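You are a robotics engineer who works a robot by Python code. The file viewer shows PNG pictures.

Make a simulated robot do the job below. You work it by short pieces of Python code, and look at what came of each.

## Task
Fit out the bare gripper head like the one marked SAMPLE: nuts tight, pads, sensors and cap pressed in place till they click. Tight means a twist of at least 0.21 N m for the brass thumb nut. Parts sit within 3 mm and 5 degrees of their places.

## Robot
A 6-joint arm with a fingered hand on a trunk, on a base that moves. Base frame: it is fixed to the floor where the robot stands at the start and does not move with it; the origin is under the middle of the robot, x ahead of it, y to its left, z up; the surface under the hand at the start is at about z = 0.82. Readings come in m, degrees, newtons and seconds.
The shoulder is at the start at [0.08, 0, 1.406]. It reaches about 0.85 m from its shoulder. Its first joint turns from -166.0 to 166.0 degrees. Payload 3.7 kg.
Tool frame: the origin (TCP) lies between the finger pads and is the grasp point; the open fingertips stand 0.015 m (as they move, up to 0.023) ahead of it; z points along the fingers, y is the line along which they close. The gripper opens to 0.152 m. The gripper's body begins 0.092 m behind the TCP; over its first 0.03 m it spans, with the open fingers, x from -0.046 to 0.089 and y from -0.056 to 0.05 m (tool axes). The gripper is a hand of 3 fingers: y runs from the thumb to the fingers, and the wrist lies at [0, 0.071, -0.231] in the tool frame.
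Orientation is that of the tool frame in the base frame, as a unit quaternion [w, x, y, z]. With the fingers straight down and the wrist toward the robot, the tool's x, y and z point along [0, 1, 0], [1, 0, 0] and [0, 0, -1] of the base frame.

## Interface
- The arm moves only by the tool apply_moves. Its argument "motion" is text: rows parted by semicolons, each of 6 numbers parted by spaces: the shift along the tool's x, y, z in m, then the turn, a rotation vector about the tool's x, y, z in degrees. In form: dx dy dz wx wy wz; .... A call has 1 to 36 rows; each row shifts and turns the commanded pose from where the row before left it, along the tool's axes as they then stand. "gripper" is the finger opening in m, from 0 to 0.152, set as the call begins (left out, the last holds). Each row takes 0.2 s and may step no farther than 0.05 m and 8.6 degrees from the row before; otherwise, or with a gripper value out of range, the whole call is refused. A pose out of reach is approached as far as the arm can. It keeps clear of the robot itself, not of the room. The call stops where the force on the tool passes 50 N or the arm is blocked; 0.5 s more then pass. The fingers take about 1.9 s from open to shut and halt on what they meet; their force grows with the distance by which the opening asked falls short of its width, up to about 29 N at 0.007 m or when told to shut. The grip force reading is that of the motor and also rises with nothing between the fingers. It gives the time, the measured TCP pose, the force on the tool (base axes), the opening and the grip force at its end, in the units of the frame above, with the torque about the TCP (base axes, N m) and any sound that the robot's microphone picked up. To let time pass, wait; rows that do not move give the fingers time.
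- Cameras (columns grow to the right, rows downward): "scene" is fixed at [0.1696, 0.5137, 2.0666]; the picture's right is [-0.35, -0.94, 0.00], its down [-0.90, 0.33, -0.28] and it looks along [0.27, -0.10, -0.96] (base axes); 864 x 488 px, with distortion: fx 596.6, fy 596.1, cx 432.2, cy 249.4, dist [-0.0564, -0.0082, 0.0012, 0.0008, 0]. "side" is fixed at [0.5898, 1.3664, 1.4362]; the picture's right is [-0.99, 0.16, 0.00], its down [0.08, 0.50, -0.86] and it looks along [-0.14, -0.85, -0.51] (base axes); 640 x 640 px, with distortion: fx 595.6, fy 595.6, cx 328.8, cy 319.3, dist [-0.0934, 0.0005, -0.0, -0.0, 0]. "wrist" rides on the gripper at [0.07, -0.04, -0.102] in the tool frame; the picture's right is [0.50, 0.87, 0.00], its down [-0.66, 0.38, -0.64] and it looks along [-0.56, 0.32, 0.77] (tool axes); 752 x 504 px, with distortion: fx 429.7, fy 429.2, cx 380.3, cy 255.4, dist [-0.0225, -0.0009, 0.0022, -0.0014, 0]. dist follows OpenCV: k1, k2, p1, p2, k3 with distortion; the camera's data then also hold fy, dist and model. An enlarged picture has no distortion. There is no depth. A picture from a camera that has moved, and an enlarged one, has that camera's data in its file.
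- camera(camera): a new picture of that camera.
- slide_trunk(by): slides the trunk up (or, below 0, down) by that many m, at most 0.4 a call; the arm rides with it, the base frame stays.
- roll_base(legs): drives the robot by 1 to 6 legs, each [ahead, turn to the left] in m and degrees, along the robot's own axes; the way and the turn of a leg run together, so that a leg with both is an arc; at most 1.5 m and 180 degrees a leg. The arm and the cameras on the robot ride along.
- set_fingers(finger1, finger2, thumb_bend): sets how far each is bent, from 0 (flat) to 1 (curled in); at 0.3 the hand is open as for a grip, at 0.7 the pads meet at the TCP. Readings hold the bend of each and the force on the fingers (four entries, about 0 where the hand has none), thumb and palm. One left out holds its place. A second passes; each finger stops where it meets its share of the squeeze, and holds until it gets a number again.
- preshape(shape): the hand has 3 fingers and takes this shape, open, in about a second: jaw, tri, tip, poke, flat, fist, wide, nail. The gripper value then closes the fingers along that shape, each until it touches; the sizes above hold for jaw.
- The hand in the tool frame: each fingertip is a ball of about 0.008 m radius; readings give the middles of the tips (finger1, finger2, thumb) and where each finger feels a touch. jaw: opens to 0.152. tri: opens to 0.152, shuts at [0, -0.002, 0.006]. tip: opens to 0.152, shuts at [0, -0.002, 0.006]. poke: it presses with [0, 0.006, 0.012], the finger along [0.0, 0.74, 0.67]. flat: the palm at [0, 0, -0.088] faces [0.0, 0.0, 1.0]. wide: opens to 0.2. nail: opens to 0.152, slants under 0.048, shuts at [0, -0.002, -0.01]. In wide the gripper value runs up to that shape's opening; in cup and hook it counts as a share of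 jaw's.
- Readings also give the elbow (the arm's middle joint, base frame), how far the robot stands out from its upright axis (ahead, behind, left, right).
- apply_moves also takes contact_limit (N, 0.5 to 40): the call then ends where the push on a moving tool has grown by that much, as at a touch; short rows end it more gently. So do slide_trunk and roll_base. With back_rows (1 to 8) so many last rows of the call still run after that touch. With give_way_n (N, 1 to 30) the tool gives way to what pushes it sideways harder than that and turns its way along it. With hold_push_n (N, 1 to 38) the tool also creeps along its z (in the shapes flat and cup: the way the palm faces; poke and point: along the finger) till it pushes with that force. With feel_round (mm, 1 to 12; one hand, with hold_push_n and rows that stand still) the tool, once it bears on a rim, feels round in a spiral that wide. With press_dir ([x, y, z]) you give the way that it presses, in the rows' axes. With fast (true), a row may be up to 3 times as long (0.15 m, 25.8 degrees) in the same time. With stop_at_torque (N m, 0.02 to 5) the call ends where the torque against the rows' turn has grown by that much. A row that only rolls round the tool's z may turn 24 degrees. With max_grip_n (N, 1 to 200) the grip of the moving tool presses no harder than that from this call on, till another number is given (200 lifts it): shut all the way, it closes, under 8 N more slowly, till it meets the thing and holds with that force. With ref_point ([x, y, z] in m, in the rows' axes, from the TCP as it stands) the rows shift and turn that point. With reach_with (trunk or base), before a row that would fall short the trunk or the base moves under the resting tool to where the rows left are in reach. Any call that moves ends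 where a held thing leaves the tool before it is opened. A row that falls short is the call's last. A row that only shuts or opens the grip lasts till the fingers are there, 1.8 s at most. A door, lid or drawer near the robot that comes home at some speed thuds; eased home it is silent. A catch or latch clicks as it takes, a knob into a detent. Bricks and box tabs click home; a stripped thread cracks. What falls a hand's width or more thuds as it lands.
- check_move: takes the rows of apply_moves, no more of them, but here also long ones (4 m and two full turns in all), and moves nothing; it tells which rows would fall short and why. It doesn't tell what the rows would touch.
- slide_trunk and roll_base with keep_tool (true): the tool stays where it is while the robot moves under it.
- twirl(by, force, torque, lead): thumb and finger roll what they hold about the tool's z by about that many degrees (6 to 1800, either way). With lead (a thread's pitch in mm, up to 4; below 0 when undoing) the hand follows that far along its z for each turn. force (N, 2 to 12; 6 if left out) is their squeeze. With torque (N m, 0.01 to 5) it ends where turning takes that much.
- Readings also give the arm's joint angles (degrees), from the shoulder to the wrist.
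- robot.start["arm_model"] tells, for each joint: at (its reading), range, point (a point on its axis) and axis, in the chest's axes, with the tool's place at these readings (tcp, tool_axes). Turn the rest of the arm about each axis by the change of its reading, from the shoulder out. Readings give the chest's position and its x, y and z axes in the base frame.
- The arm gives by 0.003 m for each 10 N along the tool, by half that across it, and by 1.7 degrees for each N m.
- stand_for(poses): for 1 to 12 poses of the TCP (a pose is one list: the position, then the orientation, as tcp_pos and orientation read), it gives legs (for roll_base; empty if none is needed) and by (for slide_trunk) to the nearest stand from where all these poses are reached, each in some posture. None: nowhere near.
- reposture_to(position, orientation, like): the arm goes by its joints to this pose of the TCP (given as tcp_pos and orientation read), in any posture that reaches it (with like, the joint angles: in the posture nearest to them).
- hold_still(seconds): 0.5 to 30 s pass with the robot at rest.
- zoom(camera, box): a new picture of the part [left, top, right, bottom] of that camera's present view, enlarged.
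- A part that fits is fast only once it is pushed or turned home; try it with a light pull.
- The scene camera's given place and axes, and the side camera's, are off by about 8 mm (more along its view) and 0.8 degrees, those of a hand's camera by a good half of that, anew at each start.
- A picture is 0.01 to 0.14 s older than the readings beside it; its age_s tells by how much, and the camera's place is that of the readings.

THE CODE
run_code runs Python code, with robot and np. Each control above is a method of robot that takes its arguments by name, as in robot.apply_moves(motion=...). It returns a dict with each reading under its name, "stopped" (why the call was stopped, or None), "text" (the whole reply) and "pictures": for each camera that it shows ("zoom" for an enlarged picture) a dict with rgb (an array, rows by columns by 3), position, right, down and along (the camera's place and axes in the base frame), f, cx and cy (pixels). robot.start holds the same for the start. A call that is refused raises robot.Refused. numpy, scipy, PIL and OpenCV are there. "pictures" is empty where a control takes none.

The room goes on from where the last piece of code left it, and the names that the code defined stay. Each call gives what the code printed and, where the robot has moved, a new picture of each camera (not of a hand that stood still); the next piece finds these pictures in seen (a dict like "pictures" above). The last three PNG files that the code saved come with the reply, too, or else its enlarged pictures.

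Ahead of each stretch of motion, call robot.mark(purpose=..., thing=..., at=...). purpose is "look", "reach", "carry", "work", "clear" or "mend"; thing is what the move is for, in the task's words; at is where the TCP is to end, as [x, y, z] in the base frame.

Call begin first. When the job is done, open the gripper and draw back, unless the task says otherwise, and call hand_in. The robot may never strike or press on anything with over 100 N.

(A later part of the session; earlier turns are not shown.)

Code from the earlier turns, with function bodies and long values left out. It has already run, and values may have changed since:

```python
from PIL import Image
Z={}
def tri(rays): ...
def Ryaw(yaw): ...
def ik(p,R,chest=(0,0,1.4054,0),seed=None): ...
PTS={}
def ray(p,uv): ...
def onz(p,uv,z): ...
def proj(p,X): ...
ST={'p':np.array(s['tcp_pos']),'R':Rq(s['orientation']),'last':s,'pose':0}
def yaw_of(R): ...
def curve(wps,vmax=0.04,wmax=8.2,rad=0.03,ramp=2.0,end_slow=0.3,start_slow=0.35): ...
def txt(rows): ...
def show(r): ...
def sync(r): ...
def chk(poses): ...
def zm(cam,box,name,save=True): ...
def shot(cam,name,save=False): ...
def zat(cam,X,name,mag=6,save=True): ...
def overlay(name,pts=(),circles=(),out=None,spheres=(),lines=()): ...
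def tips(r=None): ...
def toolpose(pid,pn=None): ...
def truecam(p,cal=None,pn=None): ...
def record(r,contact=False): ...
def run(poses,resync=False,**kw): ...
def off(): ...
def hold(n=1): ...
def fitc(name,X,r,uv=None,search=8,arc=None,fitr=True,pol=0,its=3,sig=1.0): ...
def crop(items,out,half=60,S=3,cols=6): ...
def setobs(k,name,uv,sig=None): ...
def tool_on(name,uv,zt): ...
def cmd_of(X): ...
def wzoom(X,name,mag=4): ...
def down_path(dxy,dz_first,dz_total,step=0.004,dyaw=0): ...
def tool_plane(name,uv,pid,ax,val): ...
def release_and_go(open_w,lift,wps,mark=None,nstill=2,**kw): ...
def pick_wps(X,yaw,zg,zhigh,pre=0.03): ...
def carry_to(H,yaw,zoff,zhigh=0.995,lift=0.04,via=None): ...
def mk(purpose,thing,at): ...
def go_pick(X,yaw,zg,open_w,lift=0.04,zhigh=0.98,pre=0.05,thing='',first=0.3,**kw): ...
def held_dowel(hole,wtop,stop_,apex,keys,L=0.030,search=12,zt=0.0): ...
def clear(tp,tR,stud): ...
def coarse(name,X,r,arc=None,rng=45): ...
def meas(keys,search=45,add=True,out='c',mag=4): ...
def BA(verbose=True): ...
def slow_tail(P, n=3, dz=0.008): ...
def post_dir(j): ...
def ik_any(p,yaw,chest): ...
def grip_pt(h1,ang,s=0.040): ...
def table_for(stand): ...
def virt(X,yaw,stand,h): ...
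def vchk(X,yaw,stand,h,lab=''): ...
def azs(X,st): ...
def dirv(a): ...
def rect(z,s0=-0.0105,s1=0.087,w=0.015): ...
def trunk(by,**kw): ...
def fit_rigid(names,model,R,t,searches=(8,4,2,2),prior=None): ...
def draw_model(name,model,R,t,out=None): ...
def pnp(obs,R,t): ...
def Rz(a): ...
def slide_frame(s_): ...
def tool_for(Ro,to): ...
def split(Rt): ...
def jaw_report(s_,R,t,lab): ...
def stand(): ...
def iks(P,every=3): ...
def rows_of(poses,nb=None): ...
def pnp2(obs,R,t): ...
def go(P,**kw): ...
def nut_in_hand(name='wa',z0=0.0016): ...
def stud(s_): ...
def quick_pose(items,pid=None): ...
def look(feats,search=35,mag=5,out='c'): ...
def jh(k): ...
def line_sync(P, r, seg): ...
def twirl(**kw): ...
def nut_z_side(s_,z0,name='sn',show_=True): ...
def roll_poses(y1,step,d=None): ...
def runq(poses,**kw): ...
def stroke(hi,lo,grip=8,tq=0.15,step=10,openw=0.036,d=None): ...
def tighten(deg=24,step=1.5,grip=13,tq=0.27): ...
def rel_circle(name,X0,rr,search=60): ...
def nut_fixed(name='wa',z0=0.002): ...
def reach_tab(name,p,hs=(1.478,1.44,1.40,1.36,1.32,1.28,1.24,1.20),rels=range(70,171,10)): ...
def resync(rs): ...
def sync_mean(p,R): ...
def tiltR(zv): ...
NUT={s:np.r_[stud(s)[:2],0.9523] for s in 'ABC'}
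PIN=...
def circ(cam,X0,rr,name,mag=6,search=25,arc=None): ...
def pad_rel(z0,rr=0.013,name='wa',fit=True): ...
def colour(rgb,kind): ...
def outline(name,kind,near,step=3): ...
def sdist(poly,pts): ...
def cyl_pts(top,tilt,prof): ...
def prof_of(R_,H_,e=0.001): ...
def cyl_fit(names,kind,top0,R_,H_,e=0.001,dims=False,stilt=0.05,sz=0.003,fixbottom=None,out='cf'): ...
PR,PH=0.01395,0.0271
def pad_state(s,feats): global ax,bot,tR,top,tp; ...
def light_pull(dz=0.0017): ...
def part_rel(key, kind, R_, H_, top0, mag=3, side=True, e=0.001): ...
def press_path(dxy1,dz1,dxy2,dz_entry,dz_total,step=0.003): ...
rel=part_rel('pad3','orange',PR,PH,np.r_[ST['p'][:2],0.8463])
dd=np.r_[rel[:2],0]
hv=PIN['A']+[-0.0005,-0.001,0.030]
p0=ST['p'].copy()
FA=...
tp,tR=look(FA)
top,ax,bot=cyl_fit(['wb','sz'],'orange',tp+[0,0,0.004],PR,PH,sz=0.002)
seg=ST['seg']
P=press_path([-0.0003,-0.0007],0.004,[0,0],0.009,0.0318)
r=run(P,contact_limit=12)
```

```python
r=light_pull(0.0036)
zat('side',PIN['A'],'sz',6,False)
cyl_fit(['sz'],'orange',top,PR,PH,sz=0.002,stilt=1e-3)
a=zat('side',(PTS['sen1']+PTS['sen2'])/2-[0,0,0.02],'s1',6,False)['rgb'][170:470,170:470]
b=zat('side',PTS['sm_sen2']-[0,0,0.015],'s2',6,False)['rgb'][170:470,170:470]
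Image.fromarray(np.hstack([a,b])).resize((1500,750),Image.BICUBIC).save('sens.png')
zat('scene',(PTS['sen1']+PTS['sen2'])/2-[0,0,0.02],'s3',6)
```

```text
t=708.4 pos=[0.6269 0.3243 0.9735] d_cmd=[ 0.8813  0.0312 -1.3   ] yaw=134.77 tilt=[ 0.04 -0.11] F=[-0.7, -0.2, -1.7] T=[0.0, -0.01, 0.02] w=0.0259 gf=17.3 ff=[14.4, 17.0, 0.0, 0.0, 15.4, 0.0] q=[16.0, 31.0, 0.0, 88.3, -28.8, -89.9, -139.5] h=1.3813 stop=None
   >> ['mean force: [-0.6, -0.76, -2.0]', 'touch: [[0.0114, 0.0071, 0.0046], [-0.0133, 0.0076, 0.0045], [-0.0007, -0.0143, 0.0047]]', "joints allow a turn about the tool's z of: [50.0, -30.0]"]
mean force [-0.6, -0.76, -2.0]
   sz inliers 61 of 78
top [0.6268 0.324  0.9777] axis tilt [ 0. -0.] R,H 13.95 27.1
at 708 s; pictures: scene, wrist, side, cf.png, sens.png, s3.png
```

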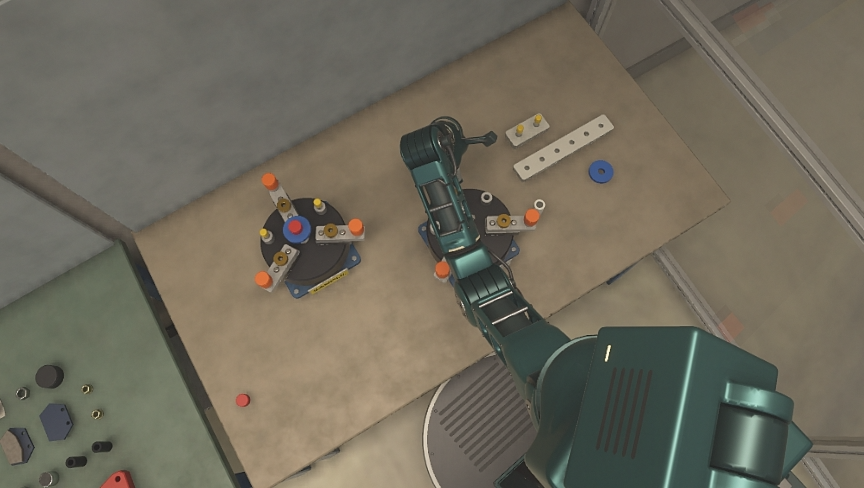

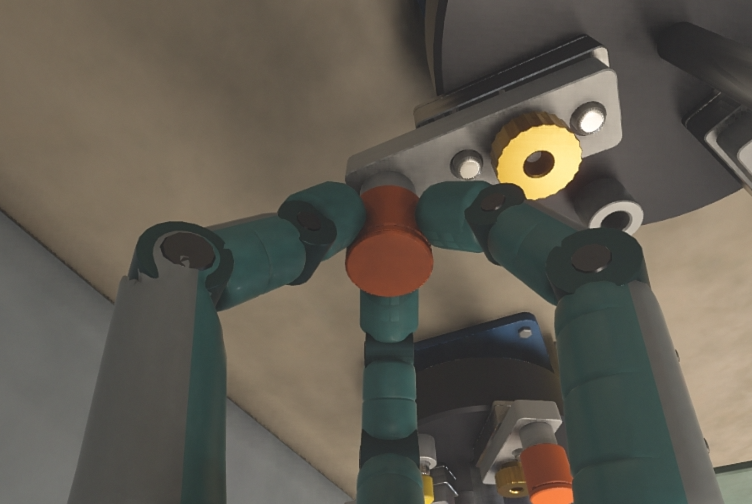

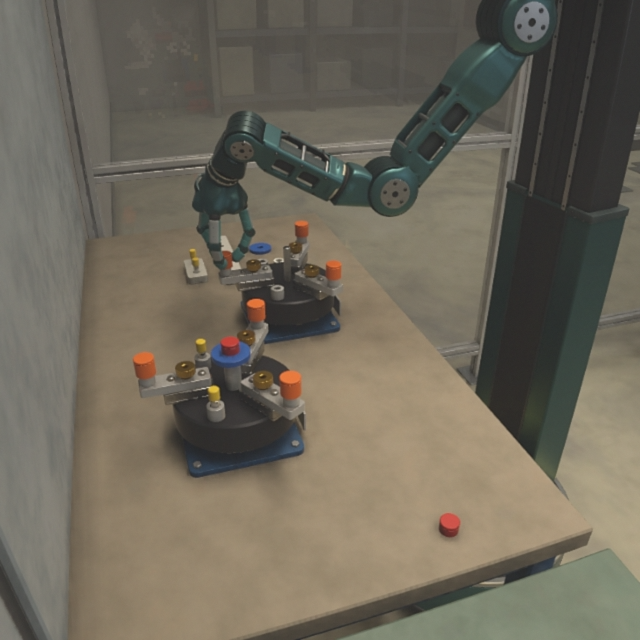

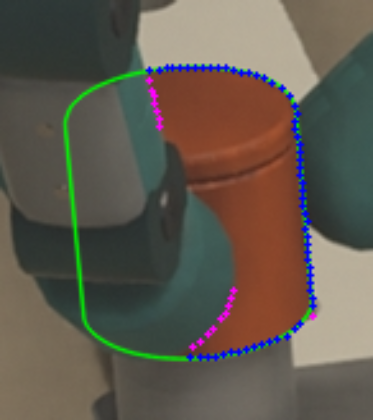

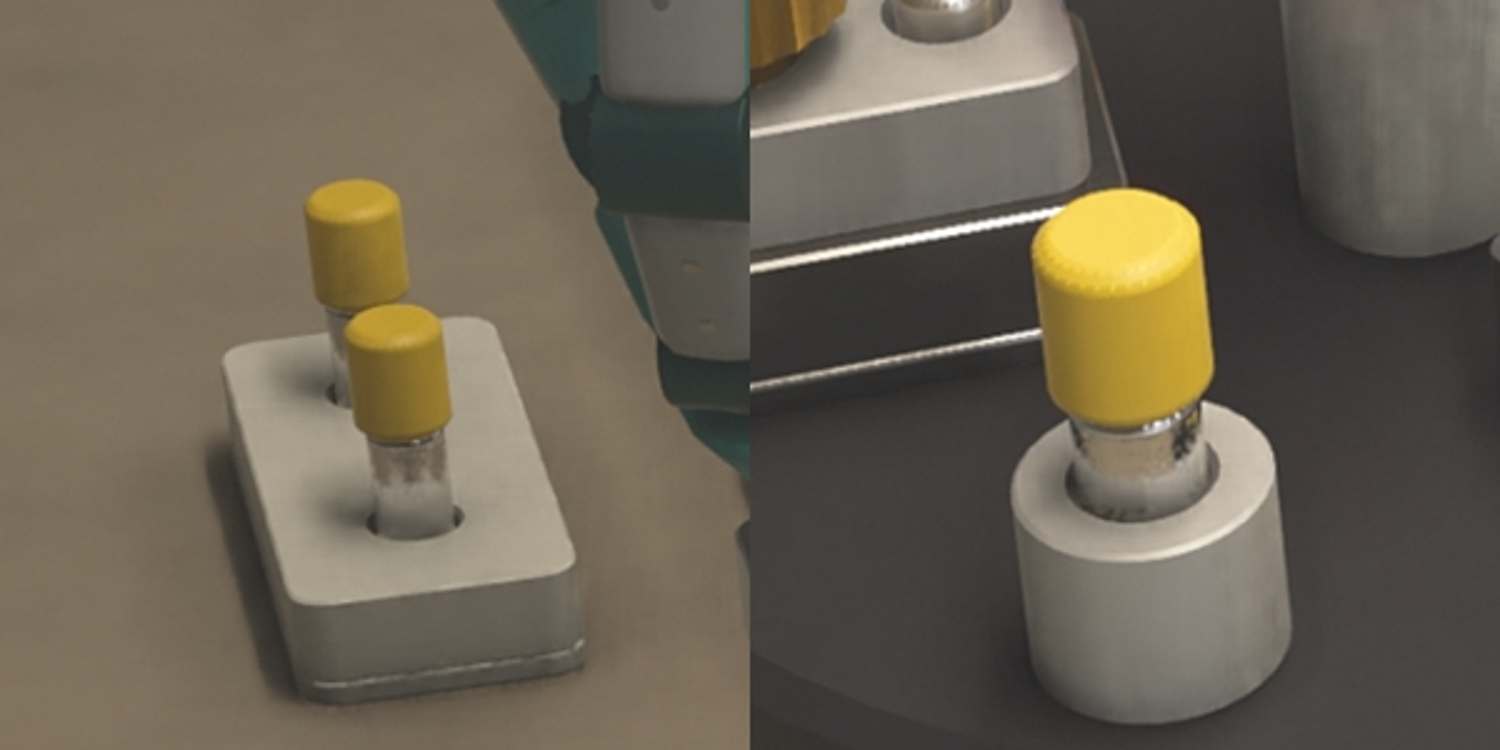

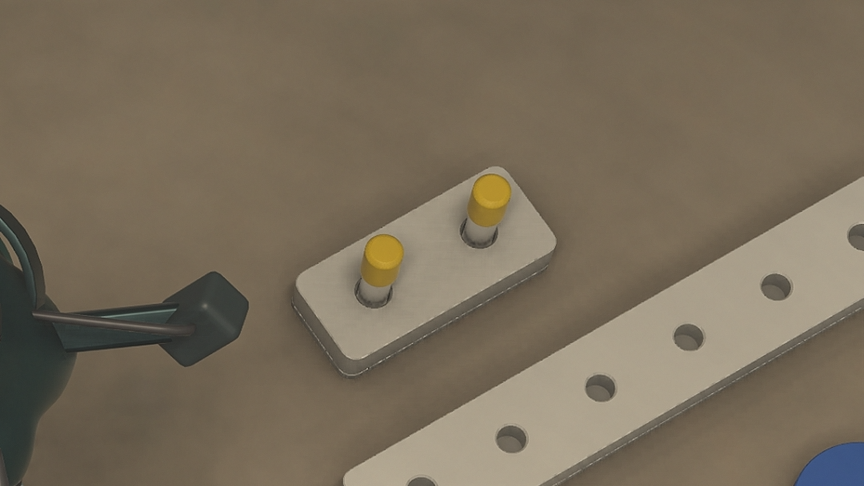

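```python
for k in ('sm_sen2','sm_sen1'):
    zat('side',PTS[k],'a1',6,False);zat('scene',PTS[k],'a2',6,False)
    cyl_fit(['a1','a2'],'yellow',PTS[k]+[0,0,0.0005],0.007,0.018,e=0.002,dims=True,stilt=1e-4,out='cal')
SENT={}
for k in ('sen1','sen2'):
    zat('side',PTS[k],'a1',6,False);zat('scene',PTS[k],'a2',6,False)
    SENT[k]=cyl_fit(['a1','a2'],'yellow',PTS[k]+[0,0,0.0005],0.007,0.018,e=0.002,dims=False,stilt=0.03,out='cal'+k)[0]
sn=SENT['sen2'];hv=sn+[0,0,0.030];drop=0.105;p0=ST['p'].copy()
P=hold(3)+curve([(np.r_[p0[:2],1.016],ST['yaw'],0.014),(hv+[0,0,drop],136)],vmax=0.036)
print(len(P));chk(P);iks(P,2)
```

```text
a1 inliers 85 of 87
   a2 inliers 45 of 47
top [0.6426 0.7067 0.9515] axis tilt [ 0. -0.] R,H 7.37 17.69
   a1 inliers 55 of 79
   a2 inliers 44 of 47
top [0.6638 0.5839 0.9514] axis tilt [0. 0.] R,H 7.39 17.22
   a1 inliers 31 of 63
   a2 inliers 38 of 44
top [0.7095 0.0511 0.8717] axis tilt [ 0.89 -0.71] R,H 7.0 18.0
   a1 inliers 29 of 57
   a2 inliers 38 of 44
top [0.7009 0.1006 0.8723] axis tilt [ 1.05 -0.69] R,H 7.0 18.0
13
13 rows; every row is in reach
fingertips at the last pose, as now bent (base frame): [[0.683, 0.096, 1.002], [0.706, 0.121, 1.002], [0.714, 0.087, 1.002]]
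[0.626  0.3243 0.9748] 135.0 [  16.1   31.1    0.    88.4  -28.5  -90.2 -139.7] 0.0
[0.626  0.3243 0.9748] 135.0 [  16.1   31.1    0.    88.4  -28.5  -90.2 -139.7] 0.0
[0.6265 0.3229 1.0095] 135.0 [  16.2   33.6    0.    91.9  -28.6  -95.4 -142.7] 0.0
[0.6474 0.2604 1.0135] 135.3 [  24.    37.3    0.    85.6  -24.3  -90.1 -147.5] 0.0
[0.669  0.1958 1.011 ] 135.6 [  31.1   42.3    0.    75.   -20.3  -82.5 -151.4] 0.0
[0.6907 0.1313 1.0085] 135.9 [  37.4   49.7    0.    59.2  -17.   -72.6 -154.4] 0.0
[0.7009 0.1006 1.0073] 136.0 [  40.    54.8    0.    48.2  -15.9  -66.2 -155.4] 0.0
at 708 s; pictures: scene, wrist, side, cal.png, calsen1.png, calsen2.png
```

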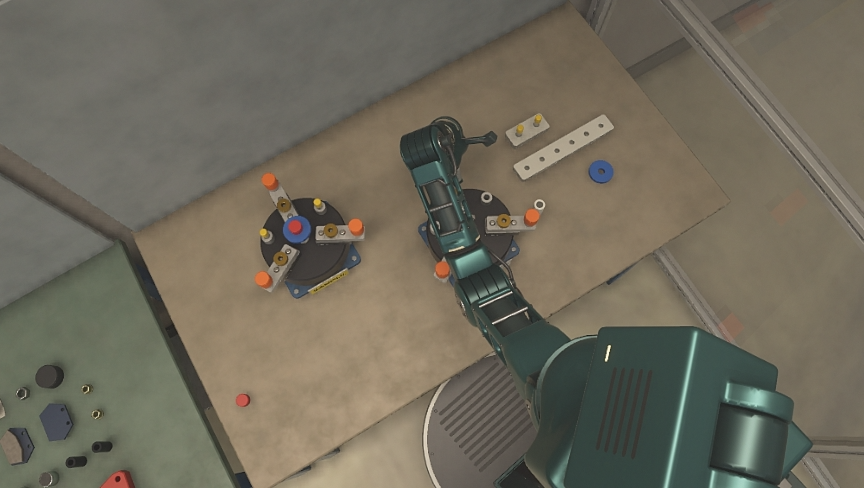

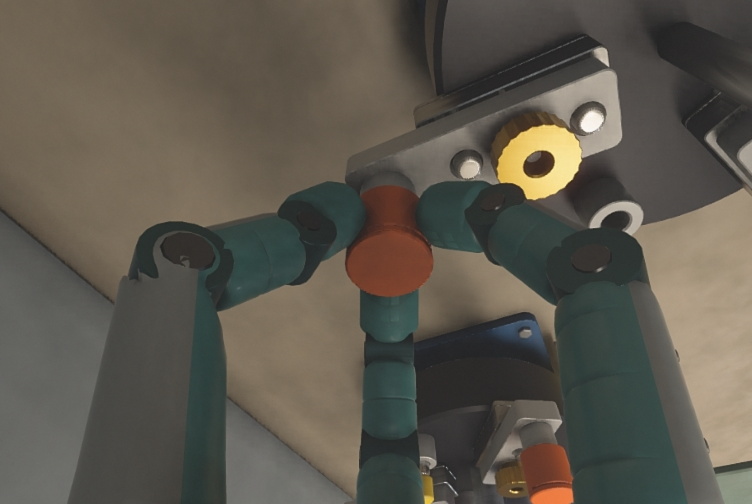

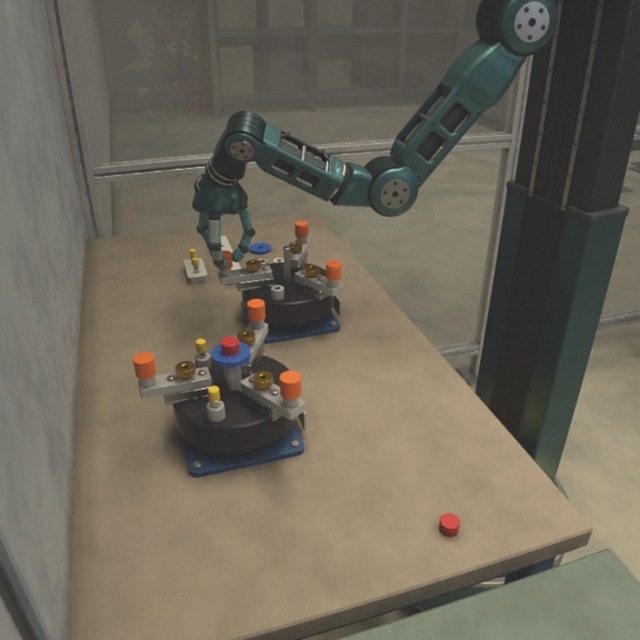

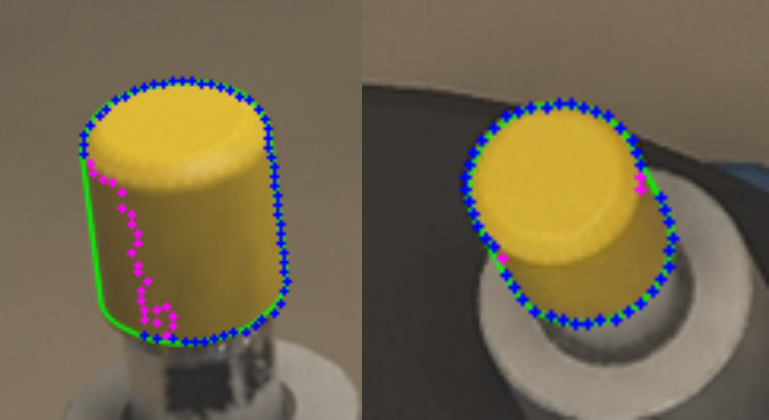

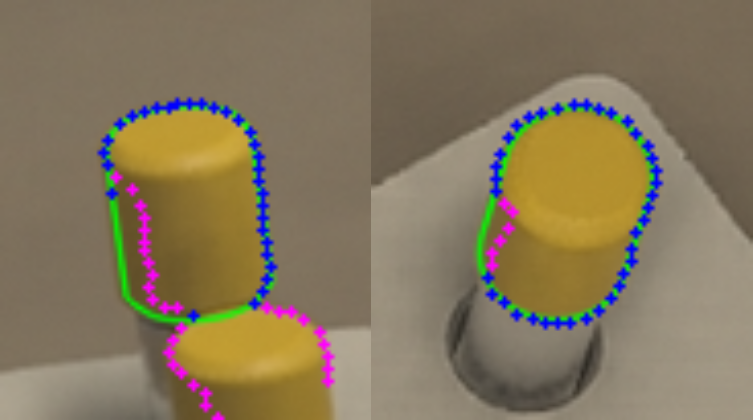

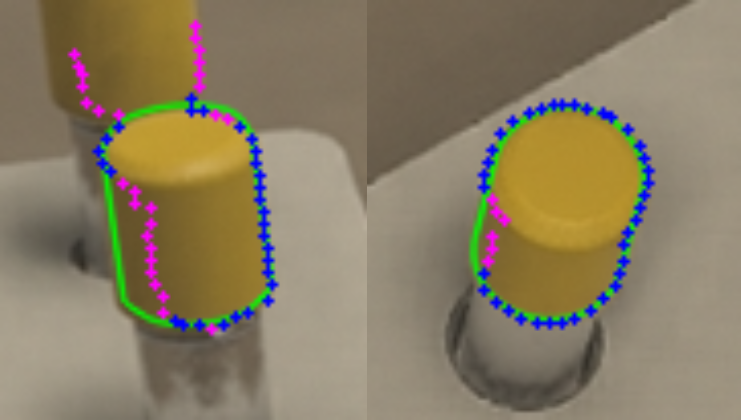

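```python
SR,SH=0.0074,0.0177
_col=colour
def colour(rgb,kind):
    s,th=_col(rgb,kind);return (s,0.26) if kind=='yellow' else (s,th)
sn=np.r_[SENT['sen2'][:2],0.8717];hv=sn+[0,0,0.030]
P=hold(3)+curve([(np.r_[p0[:2],1.016],ST['yaw'],0.014),(hv+[0,0,drop],136)],vmax=0.036)
mk('reach','yellow sensor 2',hv)
r=go(P,gripper=0.040)
r=trunk(-drop);print(r['elbow'])
rel=part_rel('sen2','yellow',SR,SH,sn,mag=4,e=0.002)
```

```text
t=712.5 pos=[0.7008 0.1021 1.0062] d_cmd=[-0.1452  1.5088 -0.5   ] yaw=135.90 tilt=[ 0.19 -0.17] F=[0.5, -1.0, -0.3] T=[0.0, 0.0, 0.0] w=0.0399 gf=0.2 ff=[0.0, 0.1, 0.0, 0.1, 0.0, 0.0] q=[40.1, 54.5, 0.0, 48.6, -16.0, -65.9, -155.2] h=1.3814 stop=None
   >> ["joints allow a turn about the tool's z of: [30.0, -10.0]"]
t=714.4 pos=[0.7001 0.1009 0.9028] d_cmd=[-0.8452  0.3088  1.1   ] yaw=135.90 tilt=[ 0.45 -0.18] F=[-0.1, 1.0, 0.0] T=[0.0, -0.03, 0.0] w=0.0399 gf=0.1 ff=[0.0, 0.0, 0.1, 0.0, 0.0, 0.1] q=[40.1, 54.4, 0.0, 48.6, -16.1, -65.8, -155.2] h=1.2764 stop=None
[0.4034, 0.2449, 1.1085]
   wb inliers 141 of 186
top [0.7014 0.1005 0.8718] axis tilt [-0. -0.] R,H 7.4 17.7
rel [  0.44  -0.12 -30.68]
at 714 s; pictures: scene, wrist, side, cf.png
```

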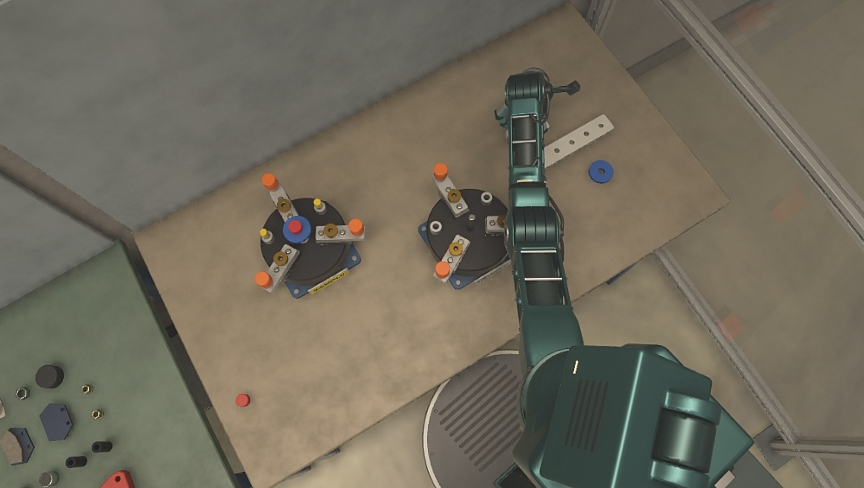

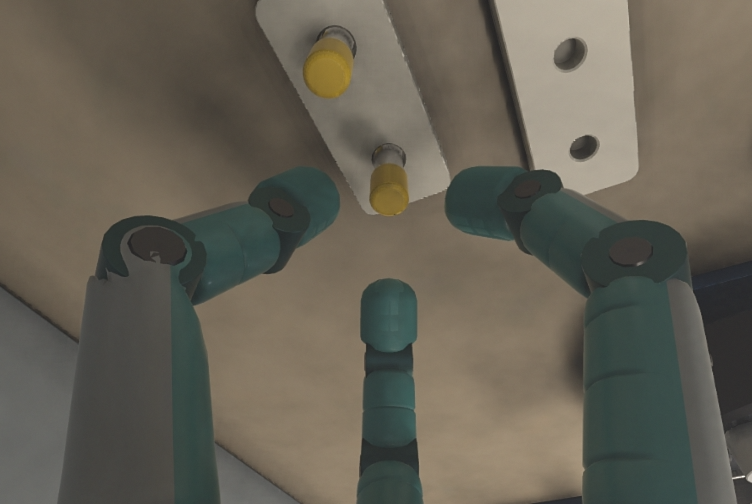

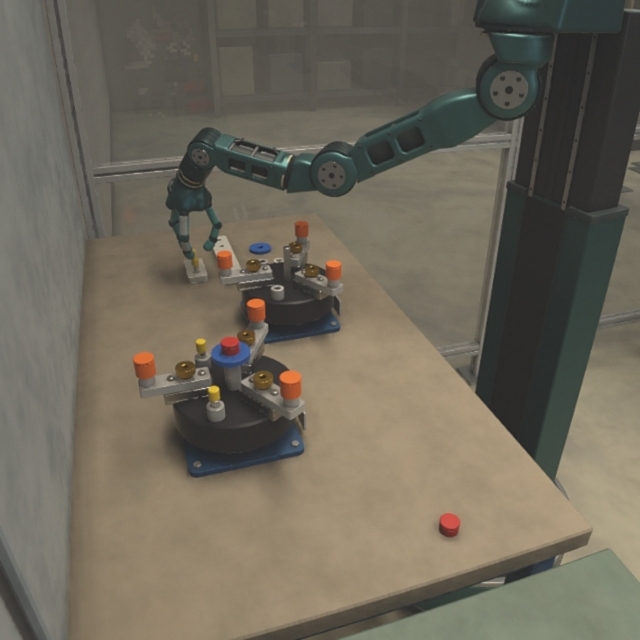

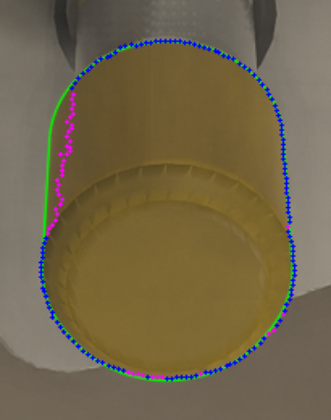

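```python
P=down_path([0.0004,-0.0001],0.014,0.033,step=0.007)
r=go(P,gripper=0.028,contact_limit=4)
assert not r['stopped']
rel=part_rel('sen2','yellow',SR,SH,np.r_[ST['p'][:2],0.8717],mag=4,e=0.002)
assert np.linalg.norm(rel[:2])<0.003
p0=ST['p'].copy();dd=np.r_[rel[:2],0]
P=[(p0+dd*min(1,(i+1)/2),ST['yaw']) for i in range(7)]
r=run(P,gripper=0.0,max_grip_n=16)
zm('wrist',[290,150,494,287],'wb')
```

```text
t=716.2 pos=[0.7    0.1    0.8684] d_cmd=[-1.3452 -0.4912 -0.3   ] yaw=135.79 tilt=[ 0.41 -0.08] F=[-0.8, -0.2, -0.6] T=[-0.02, -0.01, -0.04] w=0.0295 gf=0.1 ff=[0.0, 0.1, 0.1, 0.0, 0.0, 0.0] q=[40.1, 54.0, 0.0, 42.0, -17.1, -59.2, -152.9] h=1.2764 stop=None
   >> ["joints allow a turn about the tool's z of: [20.0, -10.0]"]
   wb inliers 104 of 230
top [0.7022 0.101  0.8715] axis tilt [-0.  0.] R,H 7.4 17.7
rel [0.87 0.46 2.98]
t=718.8 pos=[0.7013 0.1009 0.8678] d_cmd=[-0.9164 -0.0547 -0.9   ] yaw=135.90 tilt=[ 0.3  -0.12] F=[0.3, 0.0, 0.2] T=[-0.02, -0.01, 0.0] w=0.0124 gf=11.7 ff=[9.3, 9.8, 0.1, 0.1, 9.8, 0.0] q=[40.0, 54.4, 0.0, 41.4, -17.2, -58.9, -152.7] h=1.2764 stop=None
   >> ['mean force: [0.15, -0.26, -0.08]', 'touch: [[0.0082, 0.0032, 0.0056], [-0.0048, 0.0034, 0.0062], [0.0009, -0.008, 0.0056]]', "joints allow a turn about the tool's z of: [20.0, -10.0]"]
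at 719 s; pictures: scene, wrist, side, cf.png, wb.png
```

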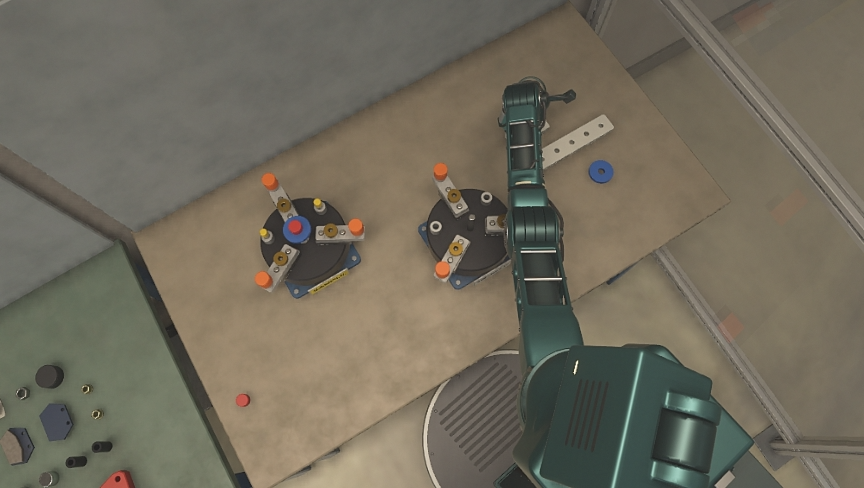

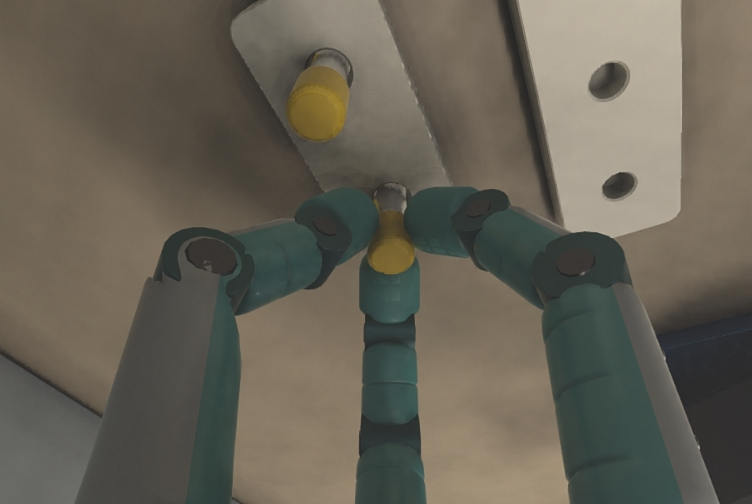

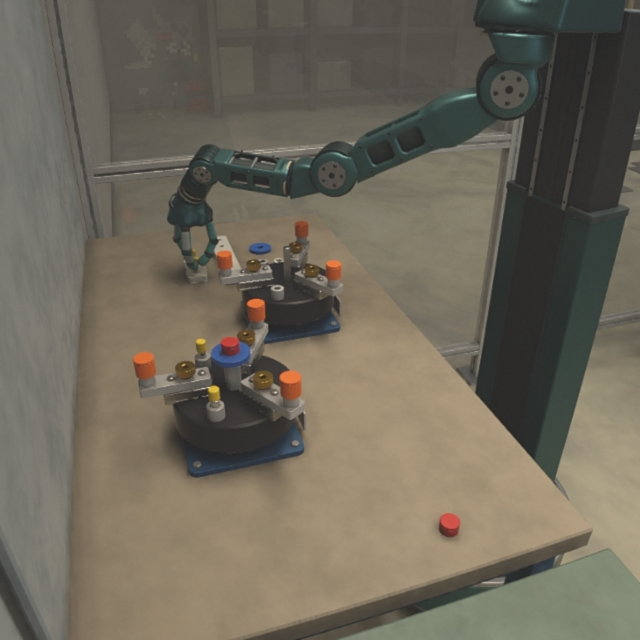

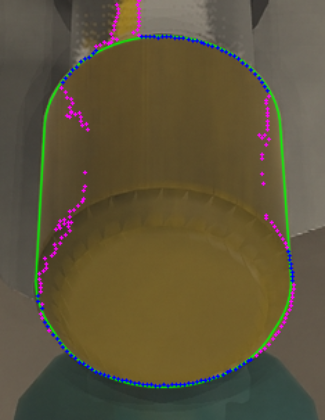

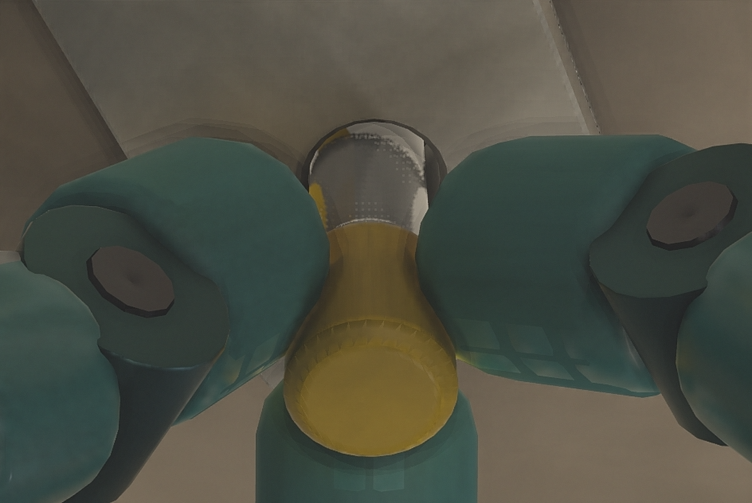

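```python
S=PTS['S2'].copy();hv=S+[0,0,0.056]
mk('carry','yellow sensor 2',hv)
r=trunk(0.14)
zat('side',ST['p']+[0,0,-0.02],'sz',6,False)
overlay('sz',circles=[(np.array(r['tcp_pos'])+[0,0,0.0035-L],0.0055) for L in (0.045,0.050)])
im=Image.open('sz_o.png').crop((440,440,840,840)).resize((800,800),Image.BICUBIC);im.save('sz_o.png')
P=slow_tail(curve([(np.r_[0.64,0.20,1.016],138,0.04),(np.r_[hv[:2],1.016],140,0.018),(hv,140)],vmax=0.036),n=4,dz=0.01)
print(len(P));chk(P);iks(P,2)
```

```text
t=721.0 pos=[0.7008 0.1009 1.0072] d_cmd=[-1.4164 -0.0547 -0.8   ] yaw=135.90 tilt=[0.36 0.03] F=[0.2, 0.4, -0.7] T=[-0.02, 0.0, 0.01] w=0.0126 gf=11.9 ff=[9.6, 9.6, 0.0, 0.1, 10.1, 0.0] q=[40.0, 54.5, 0.0, 41.5, -17.1, -59.1, -152.8] h=1.4157 stop=None
   >> ['touch: [[0.0077, 0.0032, 0.0048], [-0.0052, 0.0025, 0.0061], [0.0002, -0.0084, 0.0041]]']
15
15 rows; every row is in reach
fingertips at the last pose, as now bent (base frame): [[0.521, 0.369, 0.973], [0.536, 0.386, 0.972], [0.545, 0.365, 0.973]]
[0.6957 0.1114 1.0088] 136.2 [  39.2   51.6    0.    47.7  -16.8  -62.9 -153.7] 0.0
[0.6644 0.1612 1.0129] 137.2 [  35.3   41.1    0.    70.1  -17.3  -75.  -154.5] 0.0
[0.6272 0.2208 1.0159] 138.2 [  29.6   32.4    0.    87.5  -19.5  -84.6 -153.2] 0.0
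[0.5902 0.2806 1.016 ] 138.9 [  22.4   25.6    0.   100.   -23.1  -91.8 -150.2] 0.0
[0.5532 0.3405 1.016 ] 139.6 [  13.7   20.2    0.   109.1  -27.7  -98.  -146. ] 0.0
[0.533  0.3731 0.9889] 140.0 [   8.3   15.7    0.   109.7  -30.1  -96.4 -140.5] 0.0
[0.533  0.3731 0.9825] 140.0 [   8.3   15.2    0.   108.9  -30.   -95.3 -139.9] 0.0
[0.533  0.3731 0.9789] 140.0 [   8.3   14.9    0.   108.4  -30.   -94.7 -139.5] 0.0
at 721 s; pictures: scene, wrist, side, sz_o.png
```

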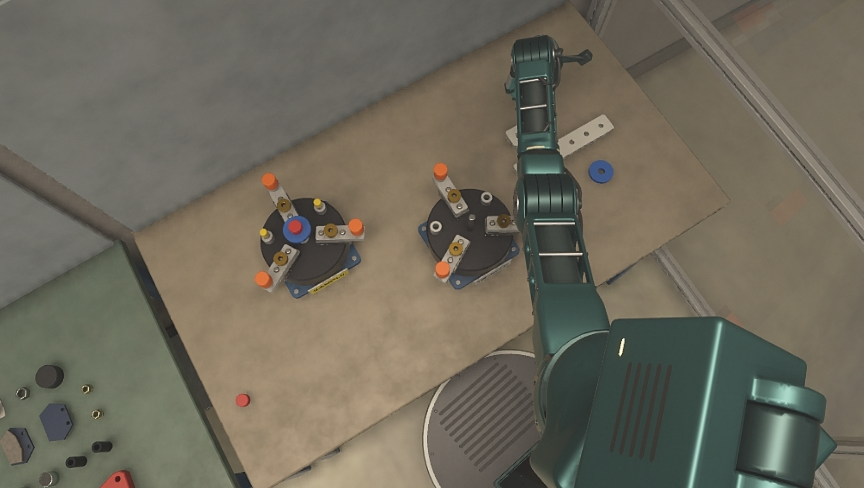

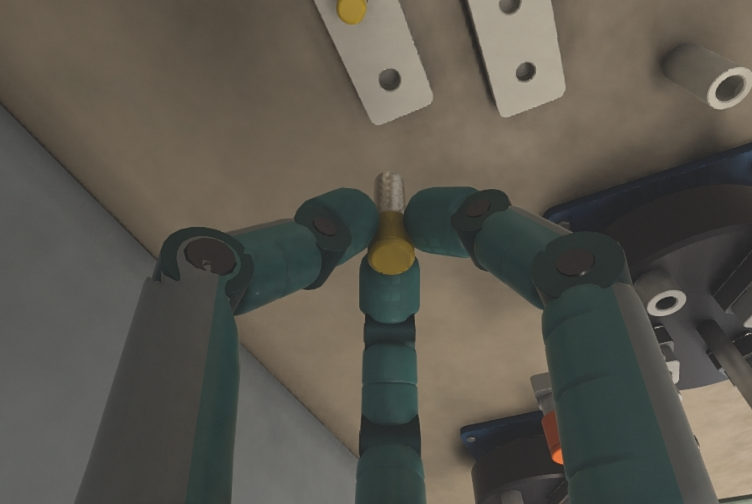

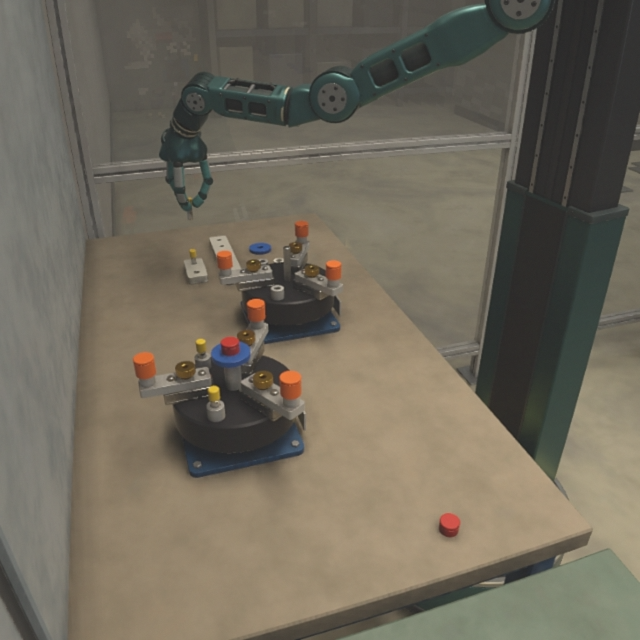

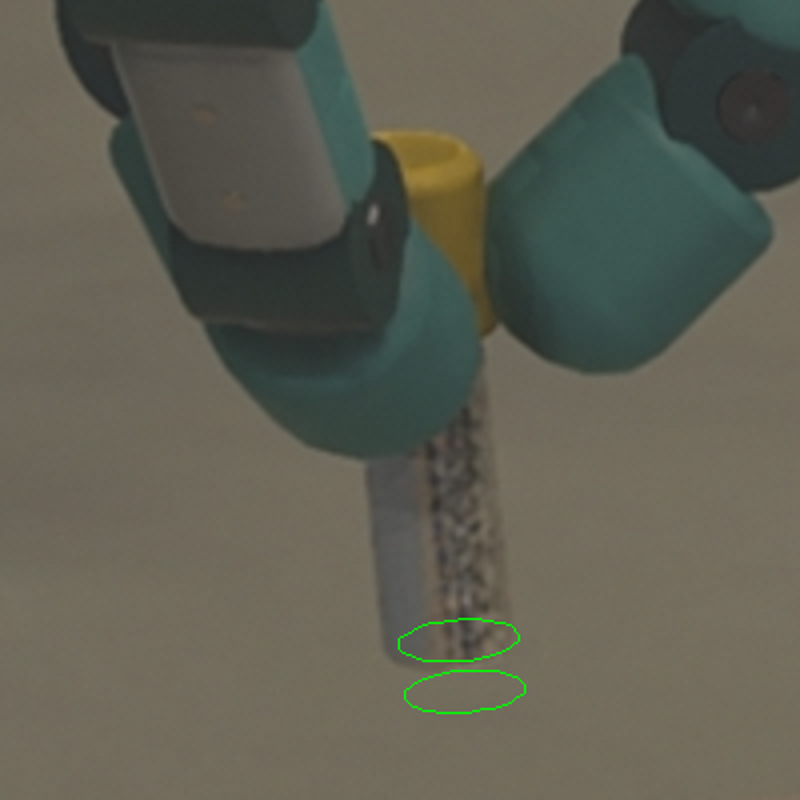

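```python
hv=S+[0,-0.0005,0.050]
P=slow_tail(curve([(np.r_[0.64,0.20,1.014],138,0.04),(np.r_[hv[:2],1.014],140,0.018),(hv,140)],vmax=0.036),n=4,dz=0.01)
r=go(P)
zm('wrist',[327,140,453,224],'ws');zat('side',S+[0,0,0.015],'sz',6)
zm('wrist',[290,150,494,287],'wb',False)
```

```text
t=724.5 pos=[0.5344 0.374  0.9721] d_cmd=[ 1.3804  1.3812 -0.828 ] yaw=139.80 tilt=[0.16 0.2 ] F=[-0.1, 0.5, 0.4] T=[0.01, 0.01, 0.01] w=0.0132 gf=16.0 ff=[13.5, 13.3, 0.0, 0.1, 14.5, 0.0] q=[8.3, 14.7, 0.0, 107.3, -29.9, -93.4, -138.5] h=1.4157 stop=None
   >> ['touch: [[0.0086, 0.0036, 0.0046], [-0.0053, 0.0026, 0.0066], [-0.0009, -0.008, 0.005]]', "joints allow a turn about the tool's z of: [40.0, -30.0]"]
at 725 s; pictures: scene, wrist, side, ws.png, sz.png
```

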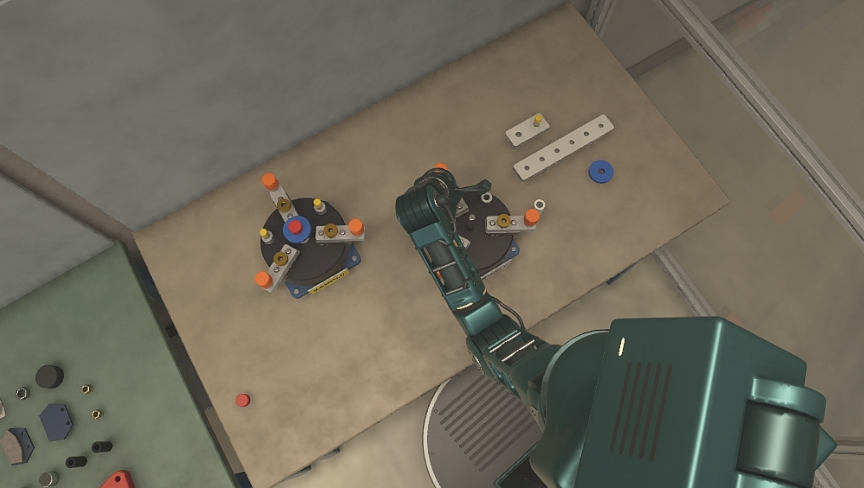

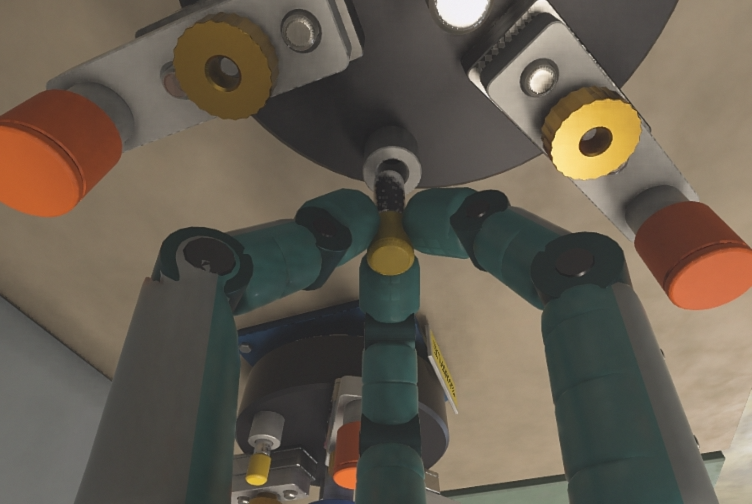

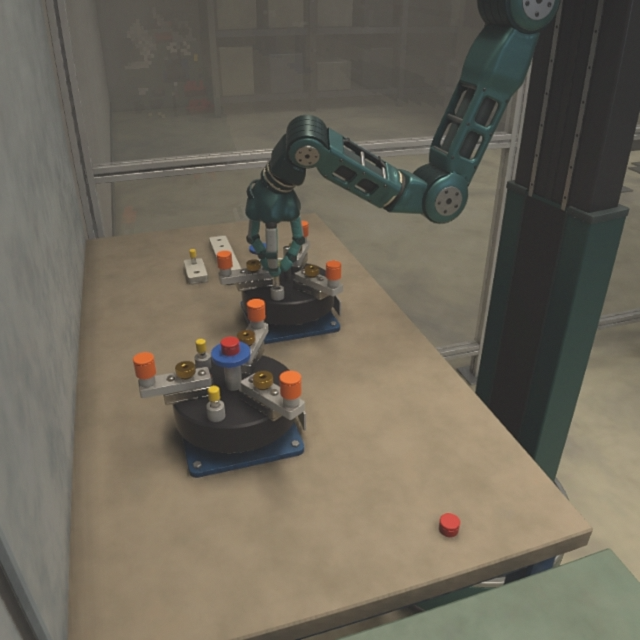

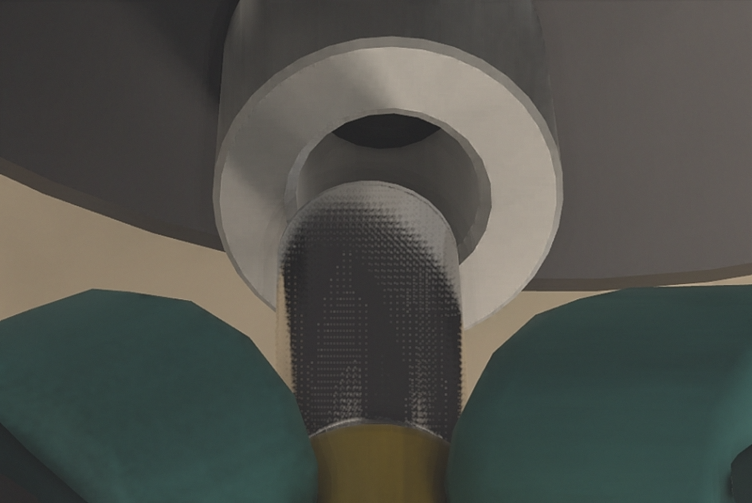

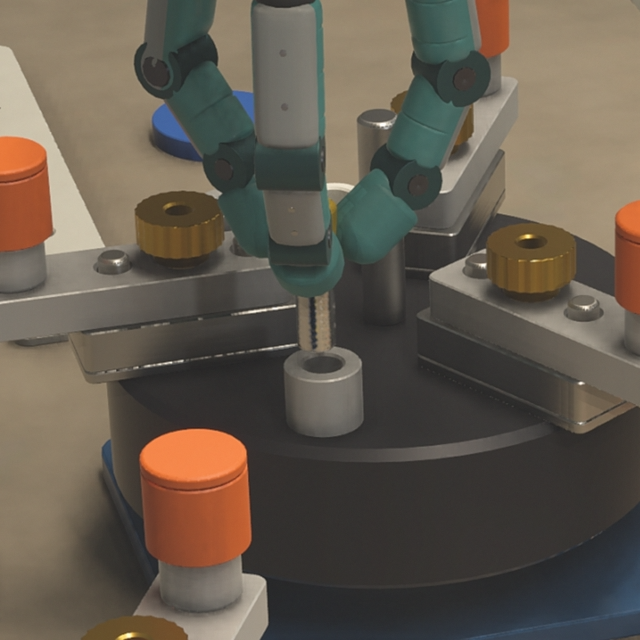

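```python
tp,tR=look([('nutA',NUT['A'],0.00513,None,0.3),('nutC',NUT['C'],0.00513,None,0.3),('S2',PTS['S2'],0.01147,[(150,30)],0.2),('Cin',jh('C_in'),0.00628,[(170,10)],0.4)])
print(tp,np.degrees(tR[:2,2]))
```

```text
nutA d [-0.98 -1.53  0.  ] dia 10.33 in 1.0
nutC d [-1.35 -1.84  0.  ] dia 10.36 in 1.0
S2 d [-1.42 -1.48  0.  ] dia 22.94 in 1.0
Cin d [-1.79 -1.4   0.  ] dia 12.56 in 1.0
dev [ 1.33  1.63 -0.36] [ 0.1  -0.08 -0.13] res [ 0.3  0.1  0.5  0.8 -0.3 -0.1 -0.8 -0.4]
[0.5343 0.3742 0.9726] [0.0814 0.0974]
at 725 s; pictures: c.png
```

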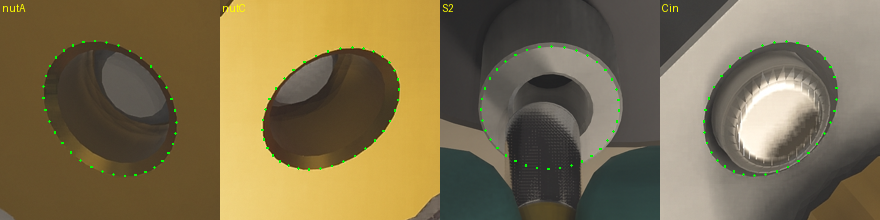

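```python
def tip_fit(S,X0,rr=0.0058,wn='ws',sn='sz',sw=20,ss=8):
    it=[];rs=[]
    for n,arc,rng in ((wn,[(180,0)],sw),(sn,[(0,180)],ss)):
        uv=coarse(n,X0,rr,arc,rng);X,_,uv,e,fr=fitc(n,X0,rr,uv=uv,search=3,arc=arc,its=2,fitr=False);print(n,((X-S)*1000).round(2),round(fr,2))
        rs.append(ray(n,uv));it.append((n,X,rr,n))
    X,res=tri(rs);print('tip - socket',((X-S)*1000).round(2),np.round(res,5))
    Xs,_,uv,e,fr=fitc(sn,S,0.0115,search=3,fitr=True,arc=[(330,210)]);print('socket in side view',((Xs-S)*1000).round(2));it.append((sn,Xs,0.0115,'sock'))
    crop(it,'c2');return X
tipX=tip_fit(S,S+[0.0015,0.001,0.007])
top,ax,bot=cyl_fit(['wb'],'yellow',tp+[0,0,0.0035],SR,SH,e=0.002,sz=0.0005,stilt=0.01)
print('head top - socket',(top-S)*1000,'len',np.linalg.norm(top-tipX),'lean',np.degrees((top-tipX)[:2]/0.046))
```

```text
ws [1.29 0.11 7.  ] 1.0
sz [ 0.89 -0.29  7.  ] 0.87
tip - socket [1.09 0.02 7.17] [0.0002 0.0002]
socket in side view [-0.01  0.47  0.  ]
   wb inliers 72 of 143
top [0.5343 0.3735 0.9766] axis tilt [-0.17  0.28] R,H 7.4 17.7
head top - socket [ 1.2622  0.3317 53.6333] len 0.04646312551844571 lean [0.211  0.3911]
at 725 s; pictures: c2.png, cf.png
```

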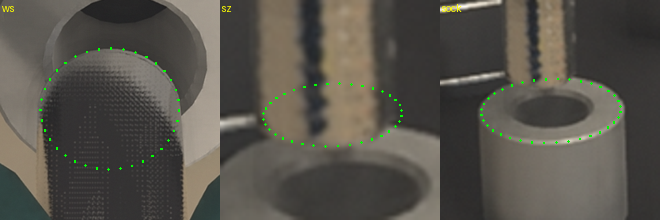

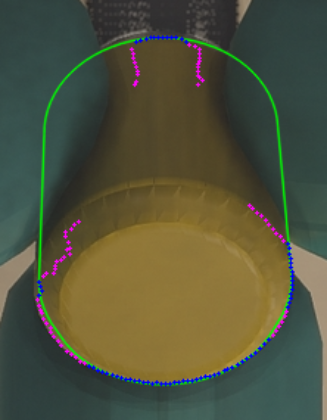

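```python
INH=tR.T@(top-tp)
seg=ST['seg']
P=press_path([-0.0012,-0.0001],0.004,[0,0],0.009,0.0272,step=0.0026)
mk('work','yellow sensor 2',np.r_[S[:2],0.947])
r=run(P,contact_limit=7)
if r['stopped']: line_sync(P,r,seg);record(r)
tp,tR=look([('nutA',NUT['A'],0.00513,None,0.3),('nutC',NUT['C'],0.00513,None,0.3),('Cin',jh('C_in'),0.00628,[(170,10)],0.4)])
zm('wrist',[290,150,494,287],'wb',False)
top,ax,bot=cyl_fit(['wb'],'yellow',tp+tR@INH,SR,SH,e=0.002,sz=0.0005,stilt=0.01)
print(tp,(top-S)*1000)
zat('side',S+[0,0,0.015],'sz',6)
```

```text
t=727.2 pos=[0.5326 0.3734 0.9461] d_cmd=[0.7804 0.8812 0.372 ] yaw=139.80 tilt=[0.37 0.3 ] F=[2.1, 1.7, 3.2] T=[0.0, -0.03, 0.0] w=0.0132 gf=16.1 ff=[14.1, 14.9, 0.0, 0.1, 15.6, 0.0] q=[8.3, 12.7, 0.0, 104.1, -29.8, -88.8, -135.9] h=1.4158 stop=None
   >> ['touch: [[0.0075, 0.003, 0.0053], [-0.0047, 0.0027, 0.0058], [0.001, -0.0087, 0.0044]]', "joints allow a turn about the tool's z of: [50.0, -30.0]", 'heard: snap']
nutA d [-0.75 -1.51  0.  ] dia 10.24 in 1.0
nutC d [-0.39 -1.9   0.  ] dia 10.31 in 1.0
Cin d [-0.99 -1.26  0.  ] dia 12.56 in 0.99
dev [0.68 1.4  0.44] [ 0.14 -0.17 -0.1 ] res [ 0.2  0.2  0.3  0.7 -1.  -0.7]
   wb inliers 62 of 130
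top [0.5325 0.3729 0.9507] axis tilt [-0.14  0.22] R,H 7.4 17.7
[0.5325 0.3739 0.9462] [-0.5227 -0.2469 27.7996]
at 727 s; pictures: scene, wrist, side, c.png, cf.png, sz.png
```

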